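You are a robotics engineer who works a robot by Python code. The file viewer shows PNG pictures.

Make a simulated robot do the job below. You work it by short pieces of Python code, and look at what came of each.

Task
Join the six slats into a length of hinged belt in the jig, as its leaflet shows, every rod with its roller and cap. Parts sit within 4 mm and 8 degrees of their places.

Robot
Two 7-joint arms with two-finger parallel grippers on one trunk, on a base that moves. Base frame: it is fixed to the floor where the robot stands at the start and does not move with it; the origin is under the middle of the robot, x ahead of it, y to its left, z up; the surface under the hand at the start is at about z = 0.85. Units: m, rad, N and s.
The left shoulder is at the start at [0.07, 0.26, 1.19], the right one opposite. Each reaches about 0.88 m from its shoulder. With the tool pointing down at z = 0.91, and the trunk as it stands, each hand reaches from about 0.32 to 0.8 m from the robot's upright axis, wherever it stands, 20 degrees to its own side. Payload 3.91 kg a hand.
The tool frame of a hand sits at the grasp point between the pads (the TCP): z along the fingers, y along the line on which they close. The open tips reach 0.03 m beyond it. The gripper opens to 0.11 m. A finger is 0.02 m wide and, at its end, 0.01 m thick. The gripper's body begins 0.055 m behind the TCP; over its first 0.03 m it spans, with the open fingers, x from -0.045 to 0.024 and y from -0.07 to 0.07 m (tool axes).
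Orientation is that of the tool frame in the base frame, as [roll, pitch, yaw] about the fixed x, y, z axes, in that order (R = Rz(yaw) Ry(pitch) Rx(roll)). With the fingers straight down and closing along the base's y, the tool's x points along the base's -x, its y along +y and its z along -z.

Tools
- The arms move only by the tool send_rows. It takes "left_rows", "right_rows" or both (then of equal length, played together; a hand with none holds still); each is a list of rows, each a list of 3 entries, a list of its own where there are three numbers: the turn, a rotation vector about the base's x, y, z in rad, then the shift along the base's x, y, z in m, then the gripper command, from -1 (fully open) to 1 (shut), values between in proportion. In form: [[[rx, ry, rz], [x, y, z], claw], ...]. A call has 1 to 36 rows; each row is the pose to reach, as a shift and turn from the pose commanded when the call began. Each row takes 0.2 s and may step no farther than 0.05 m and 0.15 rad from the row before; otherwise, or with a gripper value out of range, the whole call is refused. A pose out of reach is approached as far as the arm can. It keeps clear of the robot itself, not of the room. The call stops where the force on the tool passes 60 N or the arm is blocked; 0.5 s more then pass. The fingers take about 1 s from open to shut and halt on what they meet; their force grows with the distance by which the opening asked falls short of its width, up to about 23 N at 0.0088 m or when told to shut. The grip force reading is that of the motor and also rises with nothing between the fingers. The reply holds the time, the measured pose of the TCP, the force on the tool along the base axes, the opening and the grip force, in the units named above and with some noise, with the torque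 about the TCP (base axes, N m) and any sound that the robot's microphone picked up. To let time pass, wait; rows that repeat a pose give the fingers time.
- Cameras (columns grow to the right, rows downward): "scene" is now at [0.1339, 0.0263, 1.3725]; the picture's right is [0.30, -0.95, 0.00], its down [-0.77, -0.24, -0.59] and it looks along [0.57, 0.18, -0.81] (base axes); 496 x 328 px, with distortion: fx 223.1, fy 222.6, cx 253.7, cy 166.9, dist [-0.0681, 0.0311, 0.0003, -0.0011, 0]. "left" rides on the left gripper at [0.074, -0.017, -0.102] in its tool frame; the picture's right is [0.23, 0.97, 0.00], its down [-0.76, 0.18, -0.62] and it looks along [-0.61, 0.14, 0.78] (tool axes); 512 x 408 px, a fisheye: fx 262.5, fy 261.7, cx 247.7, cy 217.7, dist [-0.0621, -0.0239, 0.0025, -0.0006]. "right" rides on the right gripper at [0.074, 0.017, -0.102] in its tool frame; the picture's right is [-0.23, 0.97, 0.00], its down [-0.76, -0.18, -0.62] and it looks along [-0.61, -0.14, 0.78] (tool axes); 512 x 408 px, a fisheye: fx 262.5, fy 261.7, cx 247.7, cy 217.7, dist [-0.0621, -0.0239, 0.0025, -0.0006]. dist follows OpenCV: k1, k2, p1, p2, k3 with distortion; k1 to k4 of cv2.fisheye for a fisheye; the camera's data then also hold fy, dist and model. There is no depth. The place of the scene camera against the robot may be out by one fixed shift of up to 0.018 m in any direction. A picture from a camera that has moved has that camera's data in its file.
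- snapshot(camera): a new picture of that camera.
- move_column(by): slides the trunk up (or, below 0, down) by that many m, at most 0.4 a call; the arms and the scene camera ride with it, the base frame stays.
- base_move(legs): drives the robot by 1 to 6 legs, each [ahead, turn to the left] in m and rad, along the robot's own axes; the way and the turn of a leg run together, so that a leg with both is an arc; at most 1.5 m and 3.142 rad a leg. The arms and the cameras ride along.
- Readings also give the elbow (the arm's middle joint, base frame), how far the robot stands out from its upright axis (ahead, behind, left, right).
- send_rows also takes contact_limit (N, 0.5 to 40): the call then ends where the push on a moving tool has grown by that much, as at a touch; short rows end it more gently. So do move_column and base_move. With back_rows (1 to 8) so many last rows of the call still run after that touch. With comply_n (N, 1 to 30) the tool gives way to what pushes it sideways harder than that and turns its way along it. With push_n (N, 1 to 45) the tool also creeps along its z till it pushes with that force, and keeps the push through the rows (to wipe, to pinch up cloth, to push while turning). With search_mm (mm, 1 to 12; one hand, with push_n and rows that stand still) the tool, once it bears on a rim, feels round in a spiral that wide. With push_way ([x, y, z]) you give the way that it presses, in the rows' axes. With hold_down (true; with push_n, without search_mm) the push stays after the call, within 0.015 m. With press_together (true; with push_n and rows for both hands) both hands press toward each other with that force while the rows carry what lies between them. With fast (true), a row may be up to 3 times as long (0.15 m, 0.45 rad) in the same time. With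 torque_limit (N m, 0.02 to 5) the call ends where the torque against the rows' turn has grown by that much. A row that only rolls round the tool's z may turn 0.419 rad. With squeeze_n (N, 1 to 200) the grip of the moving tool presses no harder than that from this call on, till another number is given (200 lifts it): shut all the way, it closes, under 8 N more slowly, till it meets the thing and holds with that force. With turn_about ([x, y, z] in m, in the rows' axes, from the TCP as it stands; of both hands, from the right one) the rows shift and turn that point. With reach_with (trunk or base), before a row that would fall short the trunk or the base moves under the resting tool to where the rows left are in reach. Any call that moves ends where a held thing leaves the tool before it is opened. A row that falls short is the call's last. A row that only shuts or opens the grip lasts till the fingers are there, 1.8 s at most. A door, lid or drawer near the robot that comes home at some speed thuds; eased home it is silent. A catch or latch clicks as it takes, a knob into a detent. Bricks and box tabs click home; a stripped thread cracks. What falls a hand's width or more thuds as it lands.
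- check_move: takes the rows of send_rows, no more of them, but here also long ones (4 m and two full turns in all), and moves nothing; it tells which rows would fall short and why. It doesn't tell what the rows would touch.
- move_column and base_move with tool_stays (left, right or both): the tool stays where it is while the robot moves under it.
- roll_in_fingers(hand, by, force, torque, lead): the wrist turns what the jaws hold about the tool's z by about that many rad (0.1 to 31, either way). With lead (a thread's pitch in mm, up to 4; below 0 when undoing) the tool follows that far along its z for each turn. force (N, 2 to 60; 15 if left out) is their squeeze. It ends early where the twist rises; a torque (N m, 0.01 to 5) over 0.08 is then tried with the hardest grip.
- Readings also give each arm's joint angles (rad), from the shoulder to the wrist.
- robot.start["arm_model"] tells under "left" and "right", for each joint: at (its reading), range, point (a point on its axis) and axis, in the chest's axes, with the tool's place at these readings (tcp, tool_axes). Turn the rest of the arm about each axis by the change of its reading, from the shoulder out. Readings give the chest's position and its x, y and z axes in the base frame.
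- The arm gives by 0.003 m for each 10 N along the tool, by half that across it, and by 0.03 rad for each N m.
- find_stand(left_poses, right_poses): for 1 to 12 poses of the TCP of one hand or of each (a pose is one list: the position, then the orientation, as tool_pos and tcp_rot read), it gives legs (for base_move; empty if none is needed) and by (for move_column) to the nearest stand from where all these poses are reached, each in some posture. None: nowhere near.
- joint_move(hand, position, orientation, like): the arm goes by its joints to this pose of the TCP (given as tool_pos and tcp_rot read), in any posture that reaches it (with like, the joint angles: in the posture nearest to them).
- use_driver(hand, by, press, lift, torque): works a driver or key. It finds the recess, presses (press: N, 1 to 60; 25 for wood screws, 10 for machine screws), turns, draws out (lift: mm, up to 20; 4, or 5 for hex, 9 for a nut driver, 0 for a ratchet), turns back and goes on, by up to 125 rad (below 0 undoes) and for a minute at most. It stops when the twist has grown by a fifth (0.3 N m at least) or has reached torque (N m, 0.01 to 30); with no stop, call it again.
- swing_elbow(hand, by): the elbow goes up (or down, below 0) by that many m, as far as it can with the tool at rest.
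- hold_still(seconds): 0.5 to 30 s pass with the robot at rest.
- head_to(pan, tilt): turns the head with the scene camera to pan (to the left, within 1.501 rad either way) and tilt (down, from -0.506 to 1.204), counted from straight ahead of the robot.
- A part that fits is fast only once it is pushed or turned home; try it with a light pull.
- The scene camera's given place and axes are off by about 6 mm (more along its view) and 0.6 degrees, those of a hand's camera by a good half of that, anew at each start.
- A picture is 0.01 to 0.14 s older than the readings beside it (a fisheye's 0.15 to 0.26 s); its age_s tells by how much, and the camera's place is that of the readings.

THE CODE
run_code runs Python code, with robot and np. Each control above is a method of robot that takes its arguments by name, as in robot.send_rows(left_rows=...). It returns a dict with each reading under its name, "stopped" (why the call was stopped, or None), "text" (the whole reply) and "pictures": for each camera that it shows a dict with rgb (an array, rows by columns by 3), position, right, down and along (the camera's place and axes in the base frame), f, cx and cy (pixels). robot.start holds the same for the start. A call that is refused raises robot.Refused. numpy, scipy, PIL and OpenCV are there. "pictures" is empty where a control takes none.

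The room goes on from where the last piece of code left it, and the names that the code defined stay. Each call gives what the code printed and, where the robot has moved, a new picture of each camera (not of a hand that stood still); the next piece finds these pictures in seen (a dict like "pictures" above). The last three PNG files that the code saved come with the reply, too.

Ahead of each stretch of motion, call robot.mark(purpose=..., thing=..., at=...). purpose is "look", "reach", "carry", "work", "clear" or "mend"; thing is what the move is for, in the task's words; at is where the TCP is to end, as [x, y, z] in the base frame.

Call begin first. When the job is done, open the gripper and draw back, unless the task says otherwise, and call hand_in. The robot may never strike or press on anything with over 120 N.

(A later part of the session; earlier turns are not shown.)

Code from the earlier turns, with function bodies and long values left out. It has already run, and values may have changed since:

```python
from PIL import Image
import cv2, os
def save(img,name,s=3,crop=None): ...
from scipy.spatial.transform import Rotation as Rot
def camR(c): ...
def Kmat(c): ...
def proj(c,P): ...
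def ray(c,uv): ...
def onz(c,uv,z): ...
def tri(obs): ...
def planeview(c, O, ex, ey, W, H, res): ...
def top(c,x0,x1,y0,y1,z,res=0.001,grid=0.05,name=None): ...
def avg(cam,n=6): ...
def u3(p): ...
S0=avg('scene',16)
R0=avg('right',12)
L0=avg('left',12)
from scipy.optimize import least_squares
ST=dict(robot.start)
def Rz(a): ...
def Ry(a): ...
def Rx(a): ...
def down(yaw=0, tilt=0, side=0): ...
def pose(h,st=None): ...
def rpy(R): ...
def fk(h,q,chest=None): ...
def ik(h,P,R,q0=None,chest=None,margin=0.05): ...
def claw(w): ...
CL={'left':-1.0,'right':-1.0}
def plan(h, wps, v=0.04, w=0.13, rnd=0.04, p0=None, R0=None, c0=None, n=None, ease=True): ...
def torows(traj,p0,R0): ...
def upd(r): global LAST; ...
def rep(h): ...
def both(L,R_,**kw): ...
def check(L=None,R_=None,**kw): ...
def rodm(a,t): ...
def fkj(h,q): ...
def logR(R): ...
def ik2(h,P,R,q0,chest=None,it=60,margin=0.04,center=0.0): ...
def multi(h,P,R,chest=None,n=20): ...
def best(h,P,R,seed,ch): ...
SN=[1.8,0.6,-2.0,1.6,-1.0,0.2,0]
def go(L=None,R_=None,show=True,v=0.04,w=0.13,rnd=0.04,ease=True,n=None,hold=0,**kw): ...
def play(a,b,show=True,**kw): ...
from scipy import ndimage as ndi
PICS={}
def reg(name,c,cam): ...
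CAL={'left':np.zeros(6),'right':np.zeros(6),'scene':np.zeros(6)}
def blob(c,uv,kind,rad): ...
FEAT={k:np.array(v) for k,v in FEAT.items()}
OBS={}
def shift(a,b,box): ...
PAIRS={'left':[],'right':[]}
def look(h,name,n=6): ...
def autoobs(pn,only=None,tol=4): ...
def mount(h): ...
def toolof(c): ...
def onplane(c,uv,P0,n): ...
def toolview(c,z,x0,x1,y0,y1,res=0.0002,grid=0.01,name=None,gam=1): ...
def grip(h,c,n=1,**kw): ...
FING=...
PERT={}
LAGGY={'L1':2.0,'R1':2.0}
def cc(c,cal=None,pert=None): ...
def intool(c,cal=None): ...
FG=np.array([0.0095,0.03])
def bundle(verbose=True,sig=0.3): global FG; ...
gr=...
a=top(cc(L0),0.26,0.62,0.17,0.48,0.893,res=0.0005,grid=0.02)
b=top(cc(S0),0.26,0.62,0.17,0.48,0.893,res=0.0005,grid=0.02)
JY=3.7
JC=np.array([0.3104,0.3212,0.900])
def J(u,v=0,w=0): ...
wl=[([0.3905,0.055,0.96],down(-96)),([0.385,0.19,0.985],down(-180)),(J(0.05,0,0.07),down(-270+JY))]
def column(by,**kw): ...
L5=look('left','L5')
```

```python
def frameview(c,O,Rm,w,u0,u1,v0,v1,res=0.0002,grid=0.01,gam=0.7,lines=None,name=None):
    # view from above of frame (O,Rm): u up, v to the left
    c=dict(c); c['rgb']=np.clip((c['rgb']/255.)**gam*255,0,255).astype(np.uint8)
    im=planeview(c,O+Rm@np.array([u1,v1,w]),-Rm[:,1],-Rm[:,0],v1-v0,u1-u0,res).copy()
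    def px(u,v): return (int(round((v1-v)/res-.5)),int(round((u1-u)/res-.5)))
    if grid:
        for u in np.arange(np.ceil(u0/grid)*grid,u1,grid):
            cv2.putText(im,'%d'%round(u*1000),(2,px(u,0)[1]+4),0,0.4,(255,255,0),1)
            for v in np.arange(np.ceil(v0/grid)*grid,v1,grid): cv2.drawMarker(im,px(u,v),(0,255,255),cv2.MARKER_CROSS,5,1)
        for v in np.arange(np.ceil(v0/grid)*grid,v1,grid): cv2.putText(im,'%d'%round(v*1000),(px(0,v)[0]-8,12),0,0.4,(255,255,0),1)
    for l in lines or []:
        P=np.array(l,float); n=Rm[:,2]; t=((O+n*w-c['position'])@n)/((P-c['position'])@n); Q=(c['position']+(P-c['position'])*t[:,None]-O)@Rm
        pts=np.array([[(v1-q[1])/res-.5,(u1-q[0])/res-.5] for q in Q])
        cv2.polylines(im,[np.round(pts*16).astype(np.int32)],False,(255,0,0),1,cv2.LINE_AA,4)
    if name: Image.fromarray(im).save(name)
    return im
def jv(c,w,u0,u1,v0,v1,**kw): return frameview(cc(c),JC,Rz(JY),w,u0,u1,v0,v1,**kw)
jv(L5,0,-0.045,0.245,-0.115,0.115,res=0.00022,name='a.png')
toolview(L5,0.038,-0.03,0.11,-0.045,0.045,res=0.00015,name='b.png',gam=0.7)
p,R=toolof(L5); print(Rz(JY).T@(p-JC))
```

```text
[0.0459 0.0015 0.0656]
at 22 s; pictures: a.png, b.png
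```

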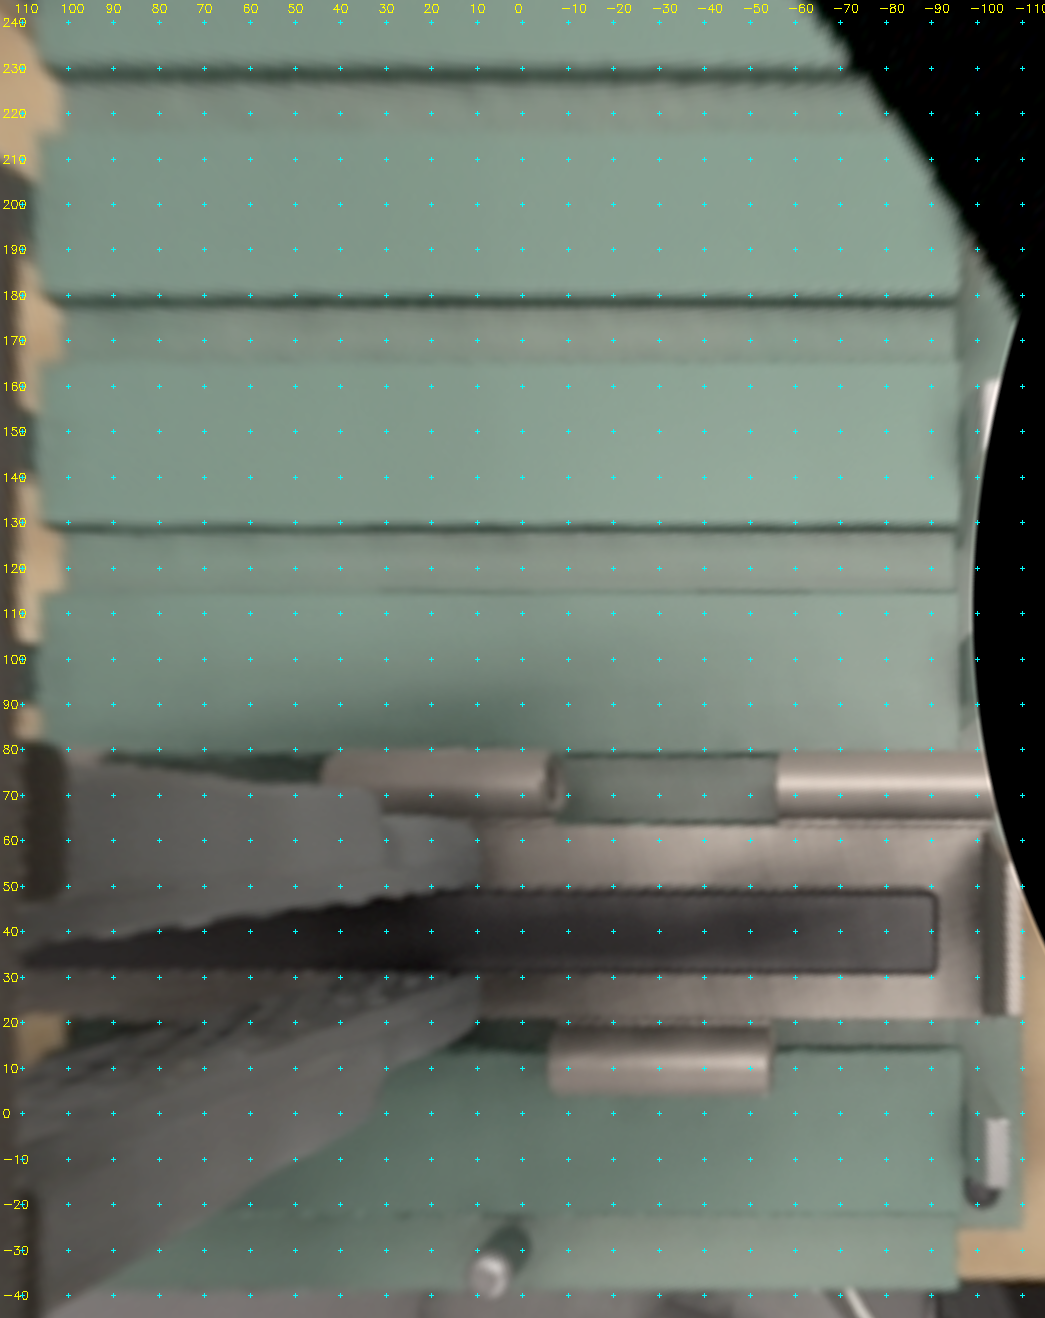

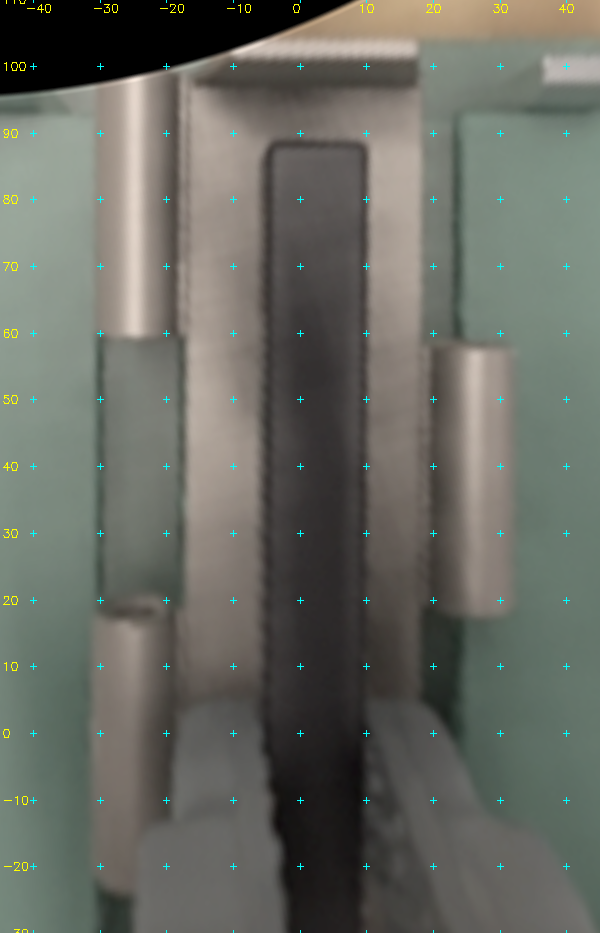

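```python
p0,R0_=pose('left')
d=Rz(JY)@np.array([0.0016,0.0021,0])
JC=J(-0.003,0.0045,0.0008)
def jrep(h='left'):
    p,R=pose(h); print('jig mm',(Rz(JY).T@(p-JC)*1000).round(1))
go(L=[(p0+d+[0,0,-0.010],R0_),(p0+d+[0,0,-0.0305],R0_)],v=0.005,rnd=0.003,contact_limit=6); jrep()
L6=look('left','L6'); jv(L6,0,-0.04,0.13,-0.115,0.115,res=0.00022,name='a.png')
```

```text
t 23.6 rows 8 stopped: stopped in row 7 (left hand): the force on the tool changed by as much as was asked; the commanded pose now lies on the row's line, as far along as the tool got
left joints allow a turn about the tool's z of: [1.222, -4.712] | stopped in row 7 (left hand): the force on the tool changed by as much as was asked; the commanded pose now lies on the row's line, as far along as the tool got
left p [0.3594 0.3257 0.9468] rpy [179.9  -0.1 -86.8] F [0.0, 0.7, -5.4] T [-0.02, -0.01, -0.02] w 0.0136 gf 23.3
   err mm [-0.7 -1.1 12.1] deg [ 0.17  0.07 -0.52] q [ 1.76  0.87 -2.19  2.34 -1.14 -0.23 -1.7 ] chest z 1.2838
jig mm [52.2 -3.2 46. ]
at 24 s; pictures: scene, left, a.png
```

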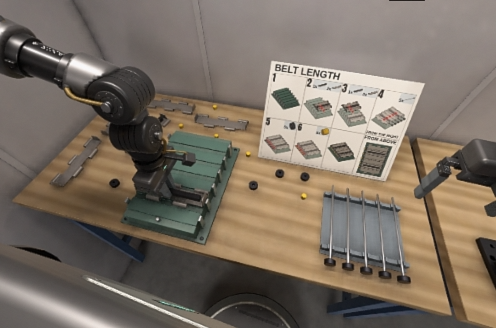

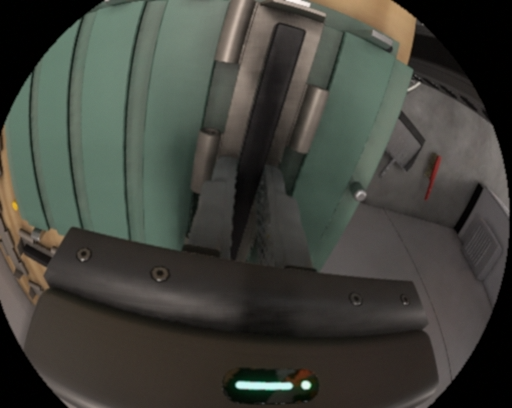

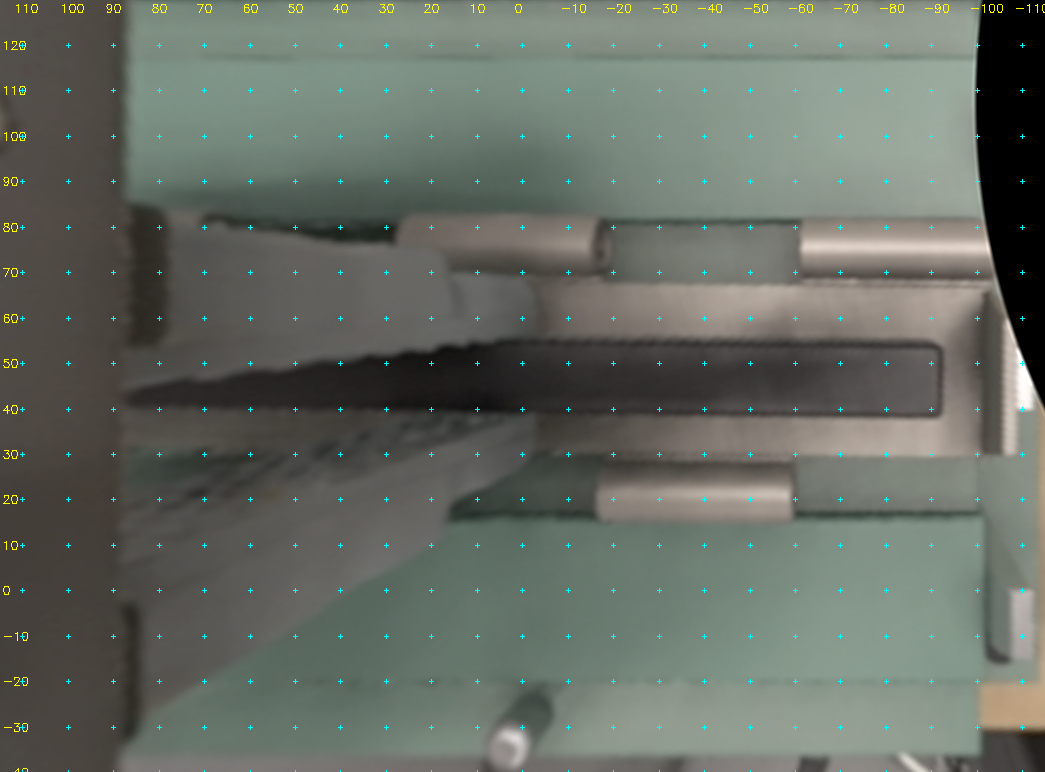

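```python
print(LAST['text'][-400:])
print('cam tool',Rz(JY).T@(toolof(L6)[0]-JC)*1000,PAIRS['left'][-1][0])
r=robot.hold_still(seconds=0.5); upd(r); rep('left'); jrep()
L6=look('left','L6'); print('cam tool',Rz(JY).T@(toolof(L6)[0]-JC)*1000,PAIRS['left'][-1][0],'cam',Rz(JY).T@(cc(L6)['position']-JC)*1000)
jv(L6,0,-0.04,0.13,-0.12,0.0,res=0.00015,name='a.png')
print(shift(L5,L6,(262,20,310,120)))
S6=look('scene','S6'); save(S6['rgb'],'b.png',9,(110,150,240,250))
```

```text
45]
robot x, y, heading: [-0.0006, -0.0023, 0.002]
stands out: [0.523, 0.284, 0.613, 0.559]
chest position: [0.0006, 0.0008, 1.2838]
chest axes: [[1.0, 0.0, -0.0003], [0.0, 1.0, -0.0005], [0.0003, 0.0005, 1.0]]
head pan, tilt: [0.3, 0.935]
stopped in row 7 (left hand): the force on the tool changed by as much as was asked; the commanded pose now lies on the row's line, as far along as the tool got
cam tool [50.8561 -2.4486 46.9884] [ 0.0739 -0.0171 -0.1025]
left p [0.3594 0.3257 0.9469] rpy [179.9  -0.1 -86.7] F [-0.1, -0.1, -4.1] T [0.0, 0.03, 0.01] w 0.0136 gf 23.3
jig mm [52.2 -3.2 46.1]
cam tool [51.3011 -3.7934 46.6887] [ 0.0753 -0.0174 -0.1022] cam [ 66.0698 -73.6572 145.6137]
[-0.0931 -0.009 ]
at 24 s; pictures: scene, a.png, b.png
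```

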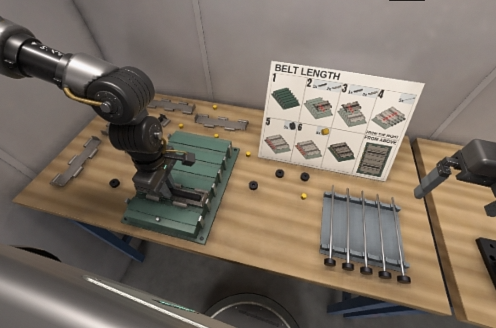

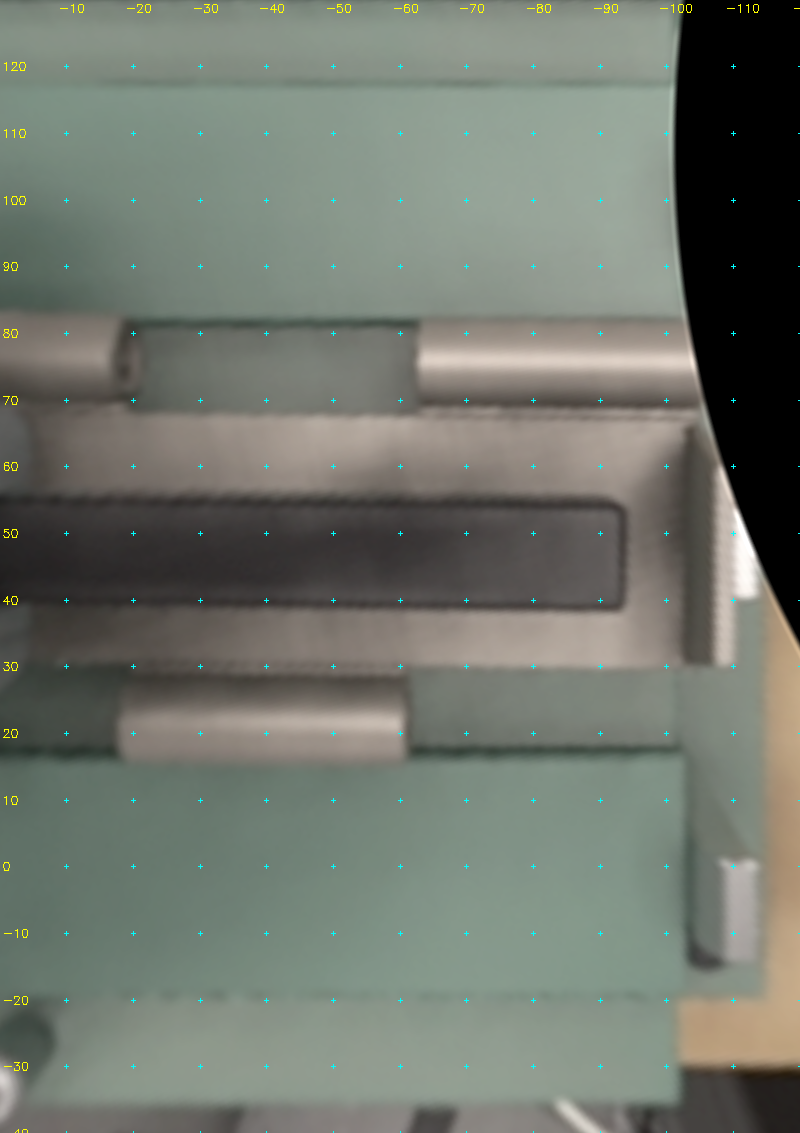

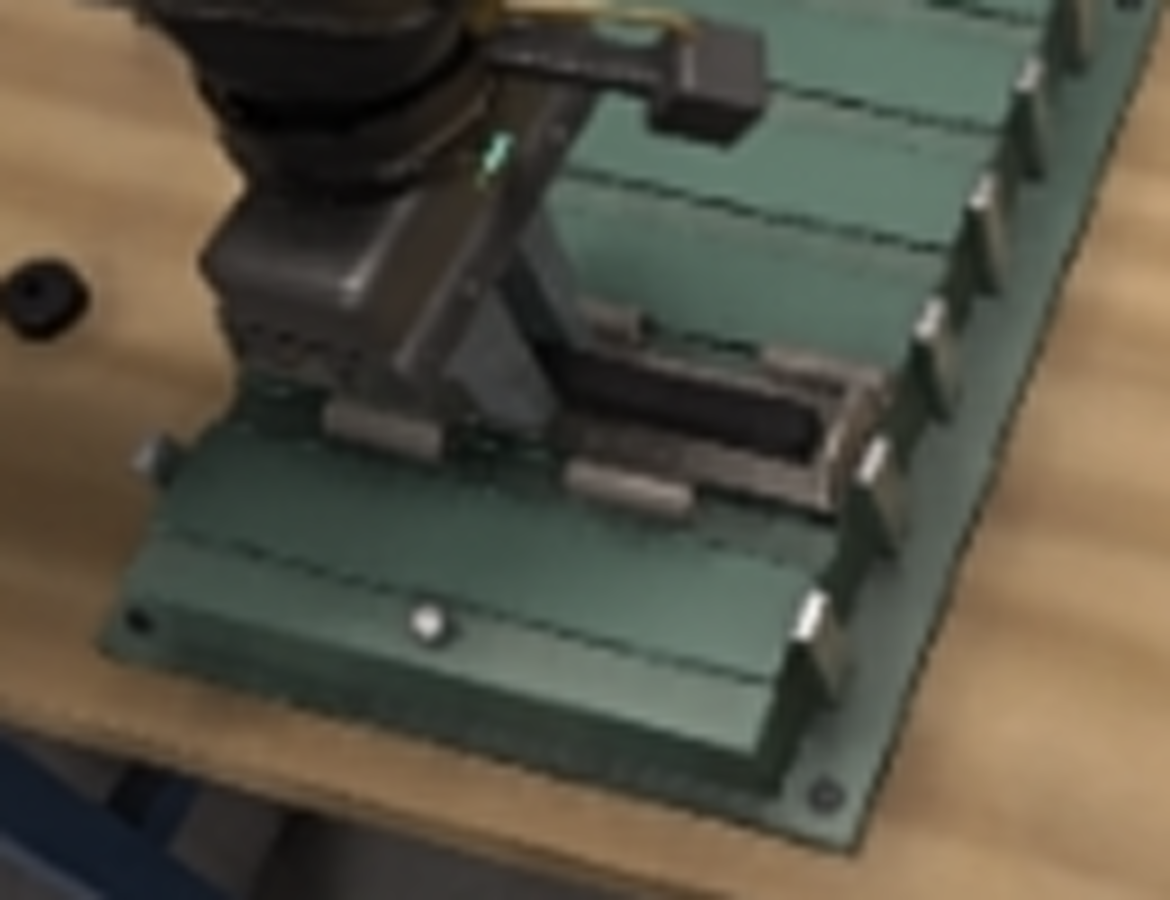

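```python
p0,R0_=pose('left')
d=Rz(JY)@np.array([-0.0013,0.0,0])
Rn=Rz(0.4)@R0_
go(L=[(p0+d+[0,0,-0.002],Rn),(p0+d+[0,0,-0.008],Rn)],v=0.003,rnd=0.001,hold=2); jrep()
L7=look('left','L7'); print('cam tool',Rz(JY).T@(toolof(L7)[0]-JC)*1000,PAIRS['left'][-1][0],'cam',Rz(JY).T@(cc(L7)['position']-JC)*1000)
jv(L7,0,-0.04,0.13,-0.12,0.0,res=0.00015,name='a.png')
print(shift(L5,L7,(262,20,310,120)))
```

```text
t 25.5 rows 7 stopped: None
left joints allow a turn about the tool's z of: [1.222, -4.712]
left p [0.3592 0.3264 0.9436] rpy [180.    0.1 -86.3] F [-1.0, 0.5, 8.9] T [0.13, 0.0, 0.01] w 0.0136 gf 23.2
   err mm [1.1 0.8 4.7] deg [ 0.24 -0.1   0.  ] q [ 1.74  0.87 -2.19  2.34 -1.13 -0.24 -1.7 ] chest z 1.285
jig mm [52.  -2.5 42.8]
cam tool [51.4185 -3.2394 42.8637] [ 0.0753 -0.0179 -0.1018] cam [ 66.6527 -73.3217 141.6216]
[-0.2289 -0.0098]
at 26 s; pictures: scene, left, a.png
```

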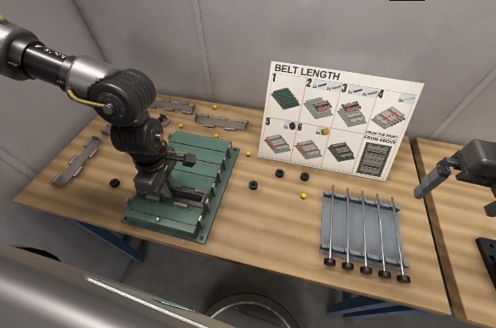

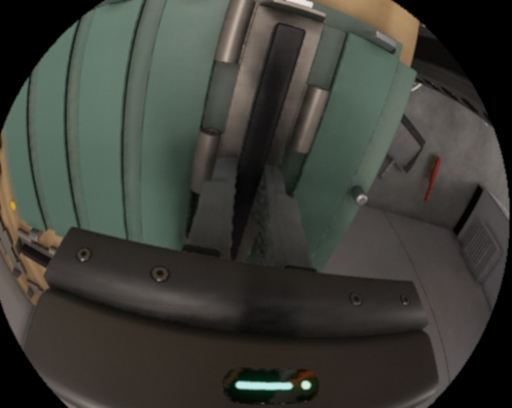

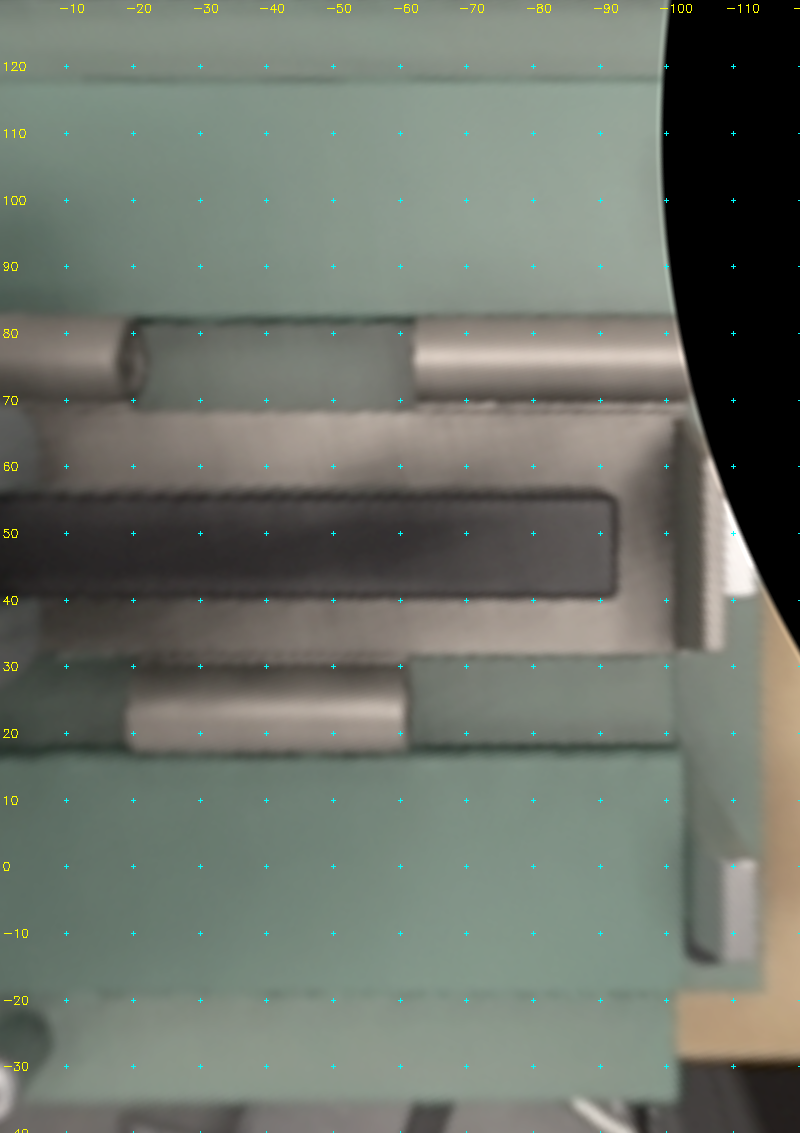

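```python
CMD={'left':(p0+d+[0,0,-0.008],Rn),'right':pose('right')}
_plan=plan
def plan(h,wps,**kw):
    if kw.get('p0') is None: kw['p0'],kw['R0']=CMD[h]
    return _plan(h,wps,**kw)
def play(a,b,show=True,**kw):
    N=len(a or b)
    nch=int(np.ceil(N/36)); edges=np.linspace(0,N,nch+1).round().astype(int)
    for i0,i1 in zip(edges[:-1],edges[1:]):
        d={}
        for h,t in (('left',a),('right',b)):
            if t: d[h+'_rows']=torows(t[i0:i1],*CMD[h])
        r=robot.send_rows(**d,**kw); upd(r)
        for h,t in (('left',a),('right',b)):
            if t:
                CL[h]=t[i1-1][2]; CMD[h]=t[i1-1][:2]
                if r['stopped'] or 'push_n' in kw or 'comply_n' in kw: CMD[h]=pose(h)
        if r['stopped']: break
    if show:
        print('t',r['clock'],'rows',N,'stopped:',r['stopped'] and r['stopped'][:110])
        extra=[l for l in r['text'].split('\n') if not l.startswith(('left_','right_','clock','trunk','robot x','stands','chest','head','stopped','left joints allow','right joints allow'))]
        if extra: print(' | '.join(extra))
        for h,t in (('left',a),('right',b)):
            if t: rep(h); p,R=pose(h); print('   err mm',((p-t[-1][0])*1000).round(1),'deg',np.degrees(logR(R@t[-1][1].T)).round(2),'q',np.round(ST[h+'_joint angles'],2),'chest z',ST['chest position'][2])
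    return r
def check(L=None,R_=None,**kw):
    a,b=both(L,R_,**kw); d={}
    if a: d['left_rows']=torows(a,*CMD['left'])
    if b: d['right_rows']=torows(b,*CMD['right'])
    for k in d:
        if len(d[k])>36:
            idx=np.linspace(0,len(d[k])-1,36).round().astype(int); d[k]=[d[k][i] for i in idx]
    r=robot.check_move(**d); print(len(a or b),'rows:',r['text'][:900]); return r['text'].startswith('every row is in reach')
def column(by,**kw):
    b={h:pose(h)[0] for h in CMD}
    r=robot.move_column(by=by,**kw); upd(r); print('t',r['clock'],'column stopped',r['stopped'],'chest',ST['chest position'])
    for h in CMD:
        if kw.get('tool_stays') not in (h,'both'): CMD[h]=(CMD[h][0]+[0,0,pose(h)[0][2]-b[h][2]],CMD[h][1])
    return r
top(cc(L0),0.26,0.86,0.2,0.8,0.857,res=0.0005,grid=0.02,name='a.png')
robot.mark(purpose='clear',thing='cleat slat',at=[0.359,0.326,0.99])
pc,Rc=CMD['left']
play([(pc+[0,0,0.004],Rc,claw(0.016)),(pc+[0,0,0.0045],Rc,claw(0.024)),(pc+[0,0,0.005],Rc,claw(0.024))],None)
wl=[([0.359,0.33,0.99],Rc,claw(0.03)),([0.39,0.62,0.98],down(160),claw(0.08)),([0.395,0.72,0.935],down(180),claw(0.08))]
check(L=wl)
```

```text
t 26.5 rows 3 stopped: None
left p [0.3576 0.3256 0.9445] rpy [179.9   0.  -86.3] F [0.5, 0.2, 0.8] T [0.04, 0.02, -0.02] w 0.0237 gf 0.1
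   err mm [-0.5 -0.   0.6] deg [0.11 0.01 0.  ] q [ 1.75  0.88 -2.19  2.34 -1.14 -0.24 -1.7 ] chest z 1.2843
15 rows: every row is in reach
at 27 s; pictures: scene, left, a.png
```

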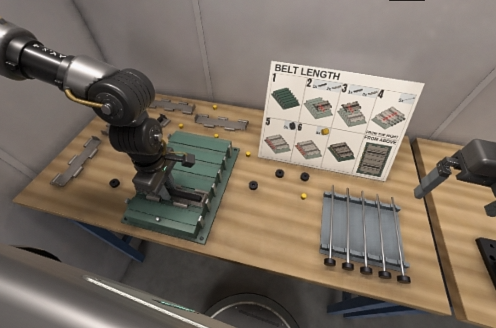

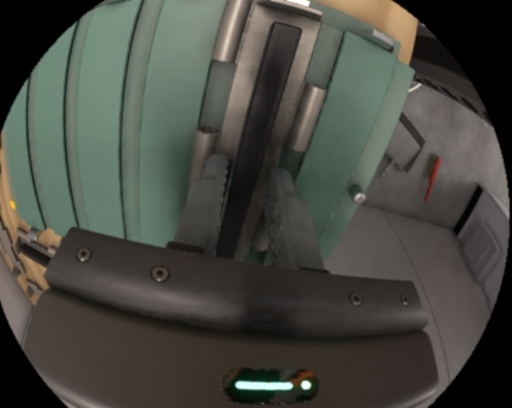

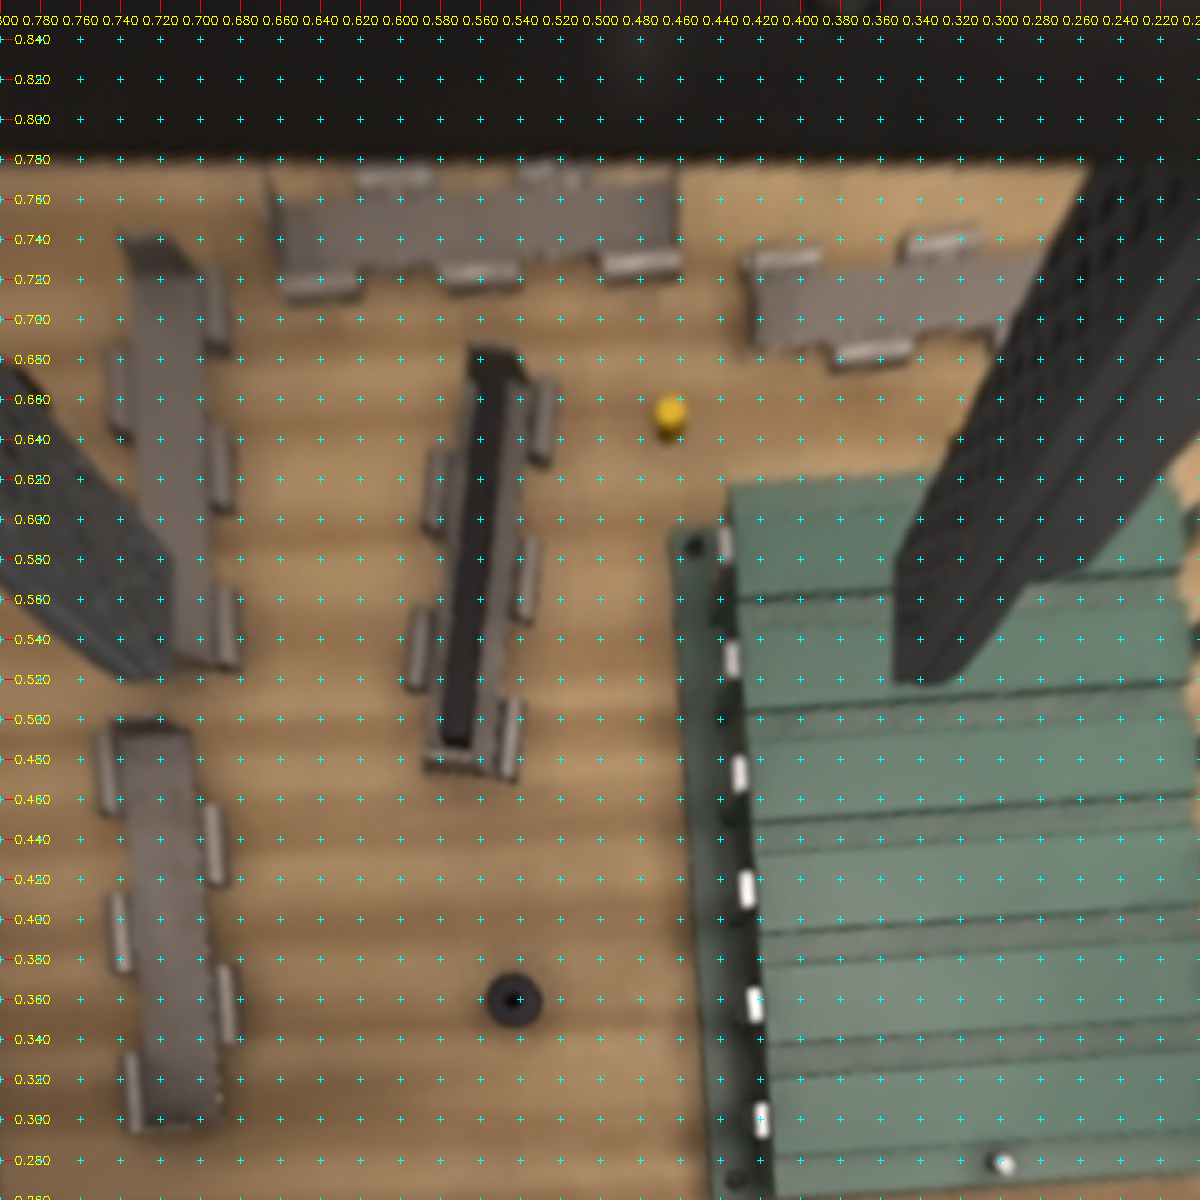

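```python
L8=look('left','L8'); jv(L8,0,-0.04,0.13,-0.12,0.06,res=0.0002,name='a.png')
print('cam',Rz(JY).T@(cc(L8)['position']-JC)*1000)
robot.mark(purpose='reach',thing='plain slat',at=[0.3756,0.7132,0.882])
wl=[([0.359,0.33,0.995],Rc,claw(0.03)),([0.375,0.62,0.98],down(165),claw(0.08)),([0.3756,0.7132,0.925],down(184.6),claw(0.08))]
go(L=wl,hold=2)
L9=look('left','L9'); save(np.clip((L9['rgb']/255.)**0.7*255,0,255).astype(np.uint8),'b.png',3,(0,0,512,300))
top(cc(L9),0.27,0.52,0.66,0.77,0.855,res=0.0002,grid=0.01,name='c.png')
```

```text
cam [ 64.924  -72.2963 141.929 ]
t 30.3 rows 18 stopped: None
left p [0.3769 0.713  0.9261] rpy [179.9   0.1   4.8] F [0.4, -0.3, -0.4] T [0.02, 0.0, 0.02] w 0.0799 gf 0.0
   err mm [ 1.3 -0.2  1.1] deg [-0.15  0.04  0.16] q [ 1.74  1.36 -2.21  1.21 -1.13  0.2  -1.6 ] chest z 1.2825
at 30 s; pictures: scene, left, a.png, b.png, c.png
```

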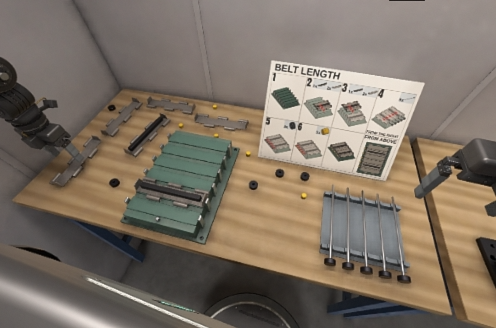

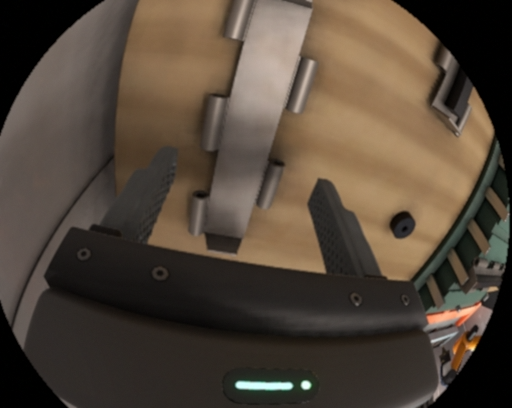

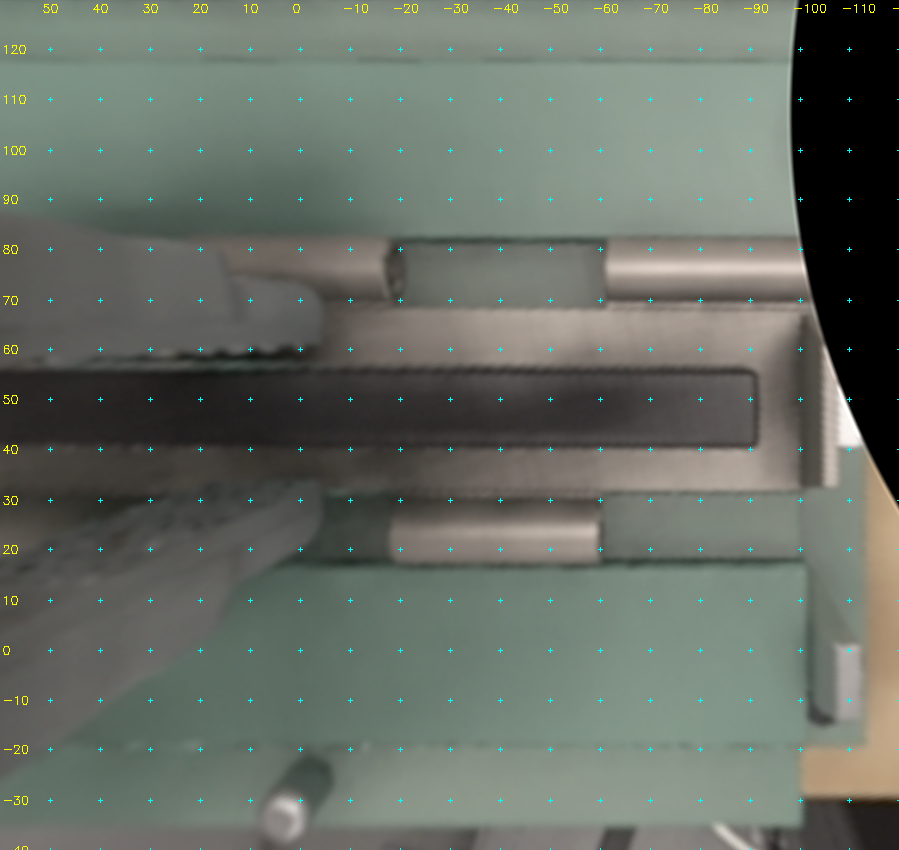

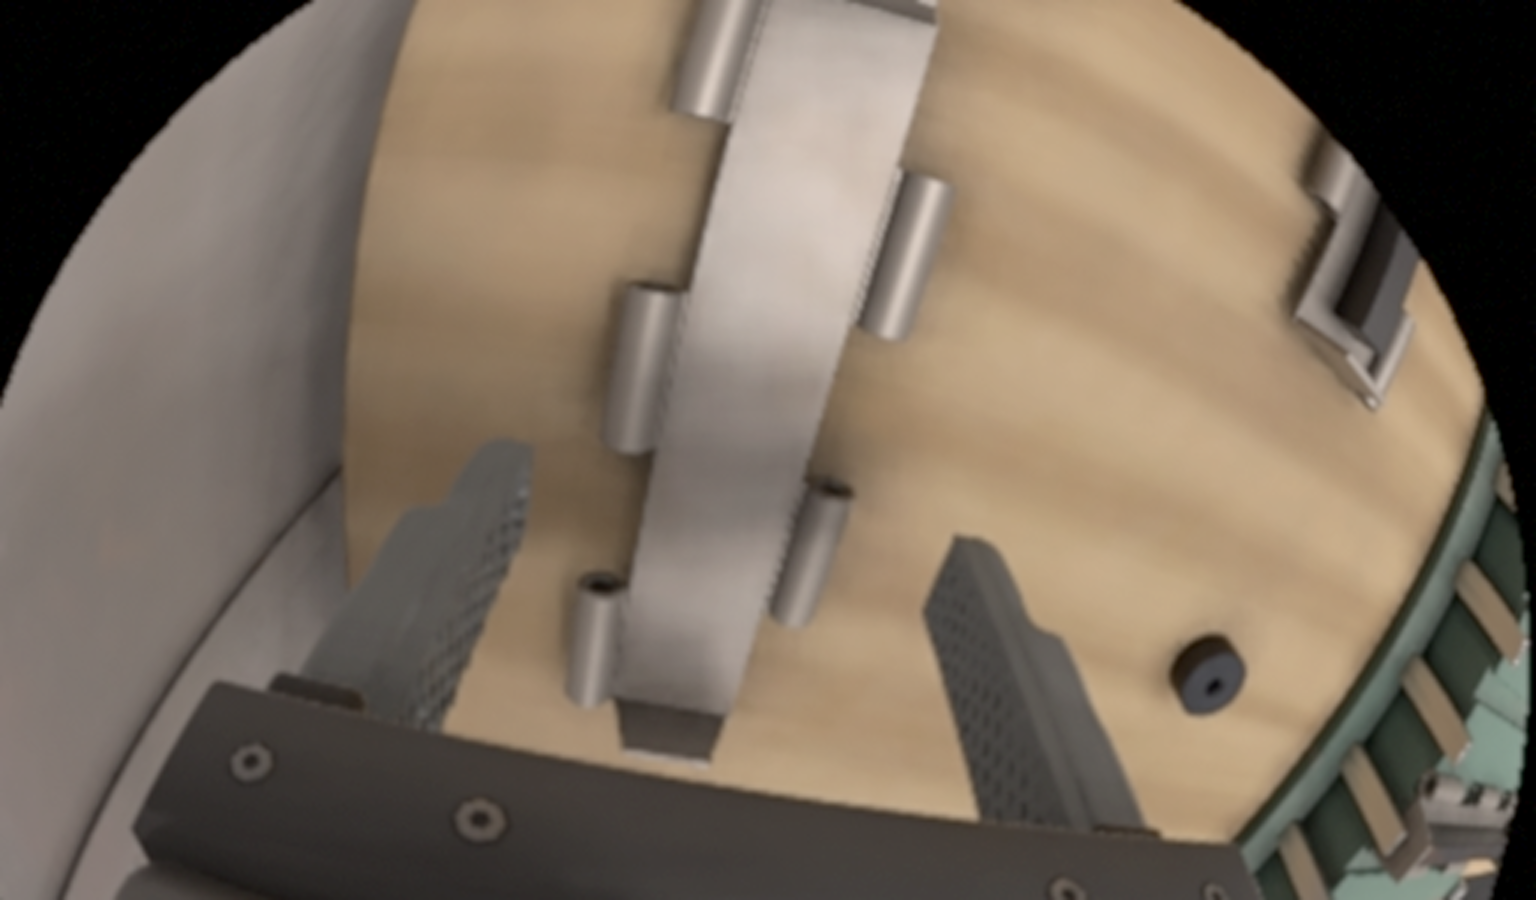

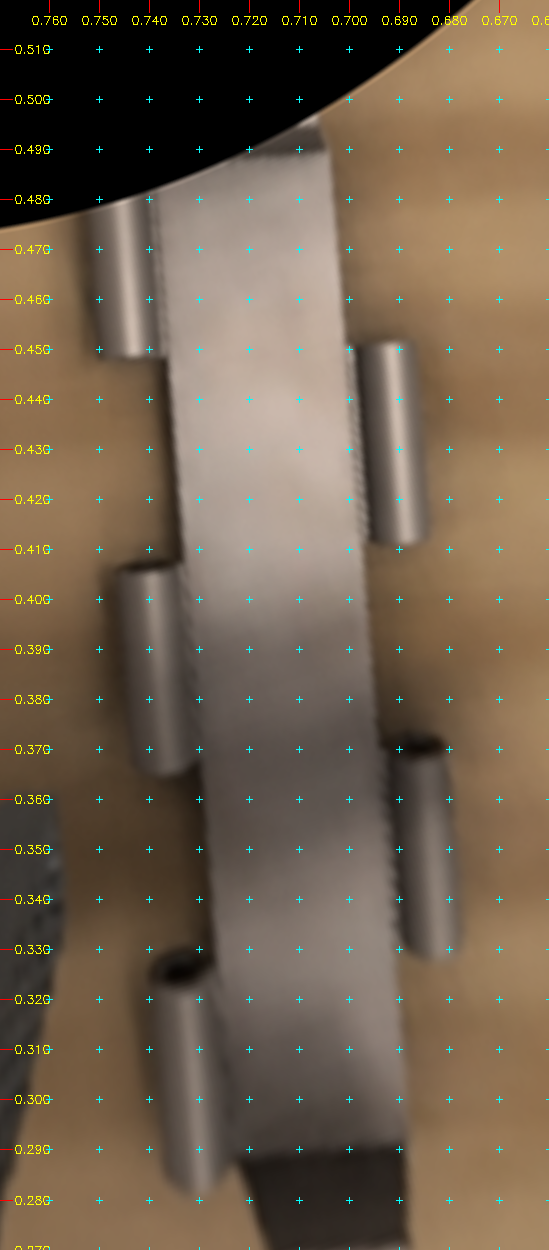

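```python
def pin(c,target,size,res,up=(0,0,1),gam=0.7,name=None):
    # perspective view centred on target
    c=cc(c); c['rgb']=np.clip((c['rgb']/255.)**gam*255,0,255).astype(np.uint8)
    a=np.array(target)-c['position']; a/=np.linalg.norm(a); r=np.cross(a,up); r/=np.linalg.norm(r); dn=np.cross(a,r)
    im=planeview(c,np.array(target)-r*size[0]/2-dn*size[1]/2,r,dn,size[0],size[1],res)
    if name: Image.fromarray(im).save(name)
    return im
L9=look('left','L9',16)
pin(L9,J(0.05,0.1,0.0),(0.16,0.12),0.00015,name='a.png')
pin(L9,[0.325,0.715,0.86],(0.09,0.09),0.0001,name='b.png')
autoobs('L9',['r4'],tol=8); print(proj(cc(L9),FEAT['r4']),OBS.get(('L9','r4')))
for pn in ('L0','S0'): print(tri([(cc(L9),OBS[('L9','r4')]),(cc(PICS[pn]),OBS[(pn,'r4')])]))
```

```text
L9 [('r4', np.float64(5.2))]
[403.9041 219.628 ] [401.942  224.4786]
(array([0.3576, 0.544 , 0.8577]), [array([ 1.7, -1.2]), array([ 0.9, -0.9])])
(array([0.3571, 0.5427, 0.8564]), [array([ 1.7, -1.4]), array([-0.8,  0.5])])
at 30 s; pictures: a.png, b.png
```

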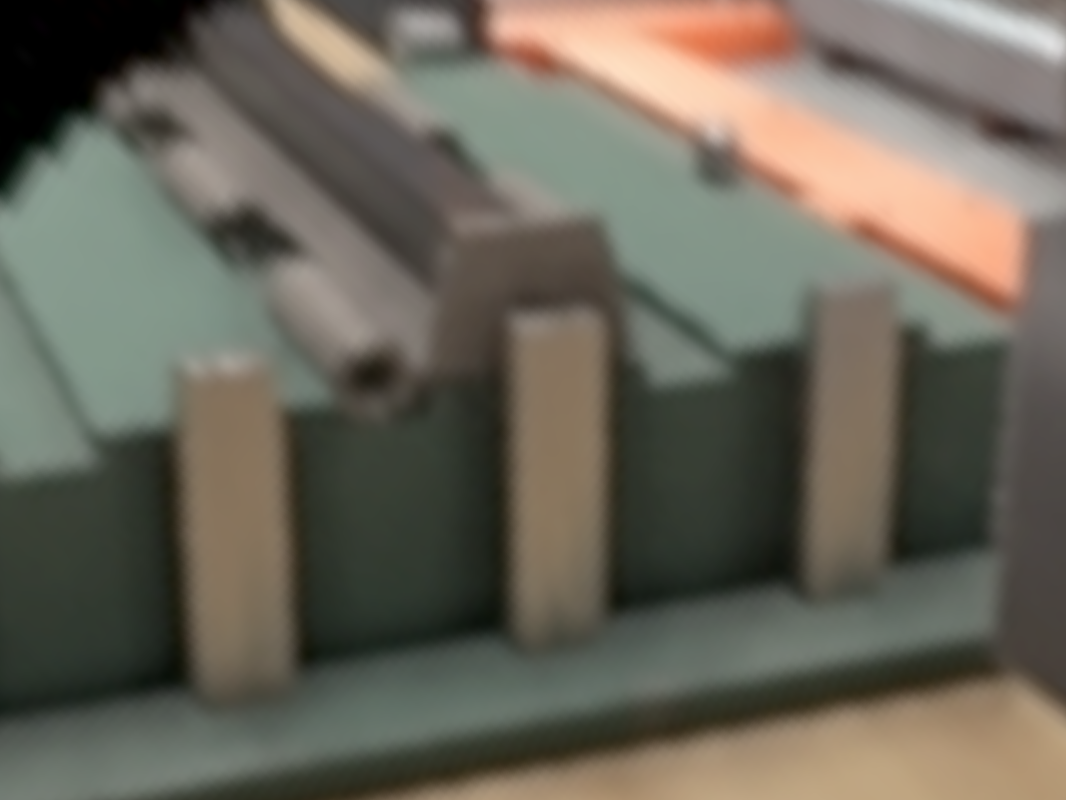

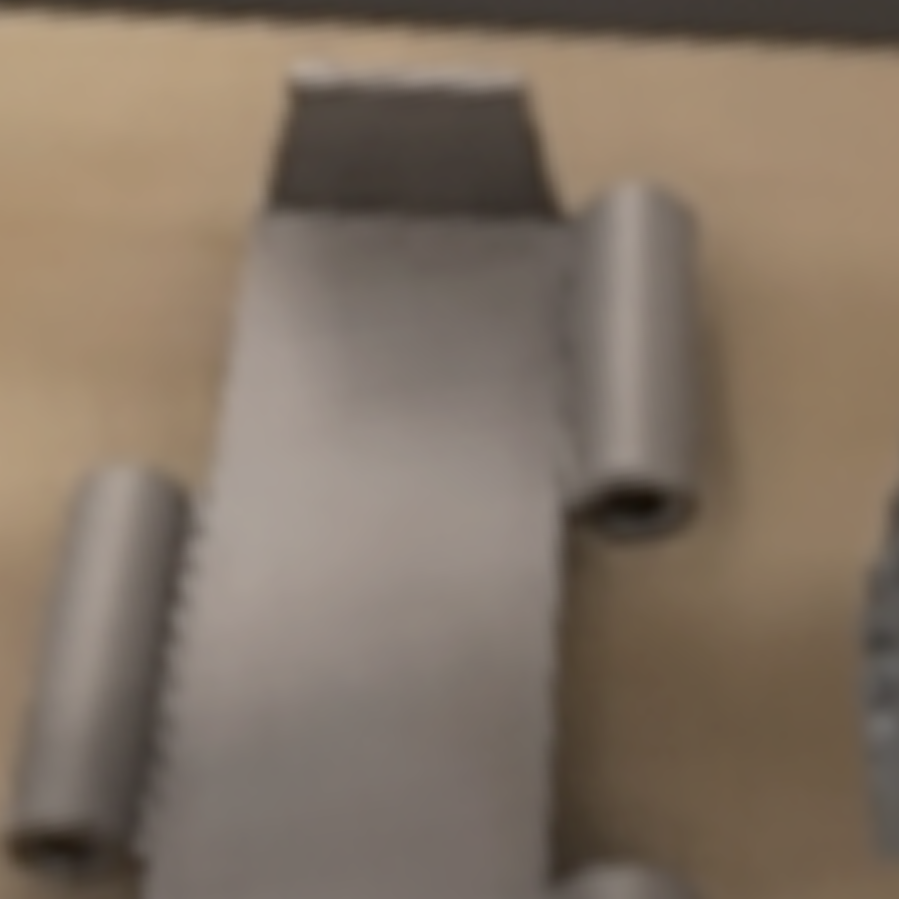

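```python
SH=dict(R=0.0065,Lk=0.039,kp=0.040,hw=0.0175,cp=0.0005,bi=0.0975,pit=0.05)
def T6(x): return np.array(x[:3]),Rz(np.degrees(x[3]))@Rx(np.degrees(x[4]))@Ry(np.degrees(x[5]))
def slat_curves(x,camp,sh=None):
    # slat frame: x toward the three-knuckle edge, y along, z up; returns list of polylines
    sh=sh or SH; O,Rm=T6(x); cl=Rm.T@(camp-O); out=[]; R=sh['R']; h=sh['Lk']/2; kp=sh['kp']
    for sg,cs,gs in ((1,(-2,0,2),(-1,1)),(-1,(-1,1),(-2,0,2))):
        a=sg*sh['pit']/2; dv=np.array([cl[0]-a,cl[2]]); D=np.linalg.norm(dv); an=np.arctan2(dv[1],dv[0])-sg*np.arccos(R/D)
        for k in cs:
            b=np.linspace(k*kp-h+0.003,k*kp+h-0.003,12); out.append(np.c_[np.full(12,a+R*np.cos(an)),b,np.full(12,R*np.sin(an))])
            for e in (-1,1):
                t=np.radians(np.linspace(35,145,10)); be=k*kp+e*h
                out.append(np.c_[a+R*np.cos(t),np.full(10,be),R*np.sin(t)])
        for k in gs:
            b=np.linspace(k*kp-h+0.006,k*kp+h-0.006,10); out.append(np.c_[np.full(10,sg*sh['hw']),b,np.full(10,sh['cp'])])
    for e in (-1,1): out.append(np.c_[np.linspace(-0.013,0.013,10),np.full(10,e*sh['bi']),np.full(10,sh['cp'])])
    return [O+p@Rm.T for p in out]
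def handmask(c,w):
    # pixels covered by the gripper's body and fingers
    m=np.zeros(c['rgb'].shape[:2],np.uint8)
    if c['cam']=='scene': return m
    t=intool(c)
    for sg in (-1,1):
        for z0,z1,t0,t1 in ((0.0305,0.005,0.009,0.012),(0.008,-0.06,0.018,0.024)):
            P=np.array([[x,sg*(w/2+y),z] for x in (-0.0105,0.0105) for z,tt in ((z0,t0),(z1,t1)) for y in (-0.0005,tt)])
            cv2.fillConvexPoly(m,cv2.convexHull(proj(t,P).astype(np.float32)).astype(np.int32),1)
    poly={'left':[(0,290),(68,222),(230,256),(415,277),(512,330),(512,408),(0,408)],'right':[(0,330),(78,272),(250,258),(425,220),(512,290),(512,408),(0,408)]}[c['cam']]
    cv2.fillPoly(m,[np.array(poly,np.int32)],1)
    yy,xx=np.mgrid[:408,:512]; m[np.hypot(xx-c['cx'],yy-c['cy'])>257]=1
    return cv2.dilate(m,np.ones((4,4),np.uint8))
def edge_meas(c,curves,k,mask,img=None,minstr=0.02):
    img=c['_lg'] if img is None else img
    U=[proj(c,p) for p in curves]; N=[]
    for u in U:
        t=np.gradient(u,axis=0); t/=np.linalg.norm(t,axis=1)[:,None]+1e-9; N.append(np.c_[-t[:,1],t[:,0]])
    U=np.concatenate(U); N=np.concatenate(N); s=np.arange(-k-1,k+1.01,0.25)
    pts=(U[:,None,:]+s[None,:,None]*N[:,None,:]).astype(np.float32)
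    prof=np.stack([ndi.map_coordinates(img[...,i],[pts[...,1],pts[...,0]],order=3,mode='nearest',prefilter=False) for i in range(3)],-1)
    g=np.linalg.norm(prof[:,4:]-prof[:,:-4],axis=-1); ss=s[2:-2]
    gw=g*np.exp(-0.5*(ss/(0.9*k))**2); i=np.clip(gw.argmax(1),1,len(ss)-2); ar=np.arange(len(i))
    for _ in range(2): i=np.clip(i+(g[ar,i+1]>g[ar,i]).astype(int)-(g[ar,i-1]>g[ar,i]).astype(int),1,len(ss)-2)
    a,b,d=g[ar,i-1],g[ar,i],g[ar,i+1]; ok=(b>=a)&(b>=d)&(b>minstr)
    off=ss[i]+0.25*0.5*(a-d)/np.minimum(a-2*b+d,-1e-9)
    H,W=mask.shape; ins=(U[:,0]>2)&(U[:,0]<W-3)&(U[:,1]>2)&(U[:,1]<H-3)
    ok&=ins; ok[ins]&=mask[U[ins,1].round().astype(int),U[ins,0].round().astype(int)]==0
    return U+off[:,None]*N,N,ok*np.minimum(1,b/0.06)
def prep(c):
    o=cc(c); f=(c['rgb'].astype(float)/255); L=f.mean(-1,keepdims=True)
    o['_lg']=np.sqrt(L+0.02)+1.5*(f-L)/np.sqrt(L+0.05); return o
def efit(items,curvefn,x0,pri,ks=(4,3,2,1.5),sig=0.4,verbose=True):
    # items: list of (prepared camera, mask); curvefn(x,cam)-> curves
    x0=np.array(x0,float); x=x0.copy(); pri=np.array(pri,float)
    for k in ks:
        M=[edge_meas(c,curvefn(x,c),k,m) for c,m in items]
        def res(z):
            xx=x0+z*pri
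            return np.concatenate([(((proj(c,np.concatenate(curvefn(xx,c)))-U)*N).sum(1)*w/sig)[w>0] for (c,_),(U,N,w) in zip(items,M)]+[z])
        s=least_squares(res,(x-x0)/pri,loss='cauchy',f_scale=1.2,diff_step=None,max_nfev=12); x=x0+s.x*pri
    r=res(s.x)[:-len(x)]
    if verbose: print('edges',len(r),'median |res| px %.2f'%(np.median(np.abs(r))*sig))
    return x
def overlay(c,curves,box,s,name=None,gam=0.7,col=(255,0,0)):
    x0,y0,x1,y1=box; im=np.clip((c['rgb'][y0:y1,x0:x1]/255.)**gam*255,0,255).astype(np.uint8)
    im=cv2.resize(im,None,fx=s,fy=s,interpolation=cv2.INTER_CUBIC)
    for p in curves:
        u=(proj(c,p)-[x0,y0]+.5)*s-.5
        if np.abs(u).max()<5000: cv2.polylines(im,[np.round(u*16).astype(np.int32)],False,col,1,cv2.LINE_AA,4)
    if name: Image.fromarray(im).save(name)
    return im
c9=prep(L9); m9=handmask(L9,0.08)
keys=['R','Lk','kp','hw','cp','bi']
def fn(x,c): return slat_curves(x[:6],c['position'],dict(SH,**dict(zip(keys,x[6:]))))
x=efit([(c9,m9)],fn,[0.390,0.714,0.861,np.radians(94.4),0,0]+[SH[k] for k in keys],[.003,.003,.005,.03,.002,.002,.001,.001,.001,.001,.002,.002])
print(x[:3],np.degrees(x[3:6]),dict(zip(keys,(x[6:]*1000).round(2))))
overlay(c9,fn(x,c9),(170,0,340,262),5,'a.png')
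```

```text
edges 187 median |res| px 0.11
[0.3901 0.714  0.8556] [94.6696  0.1198 -0.7831] {'R': np.float64(6.76), 'Lk': np.float64(38.92), 'kp': np.float64(39.9), 'hw': np.float64(17.62), 'cp': np.float64(2.02), 'bi': np.float64(97.95)}
at 30 s; pictures: a.png
```

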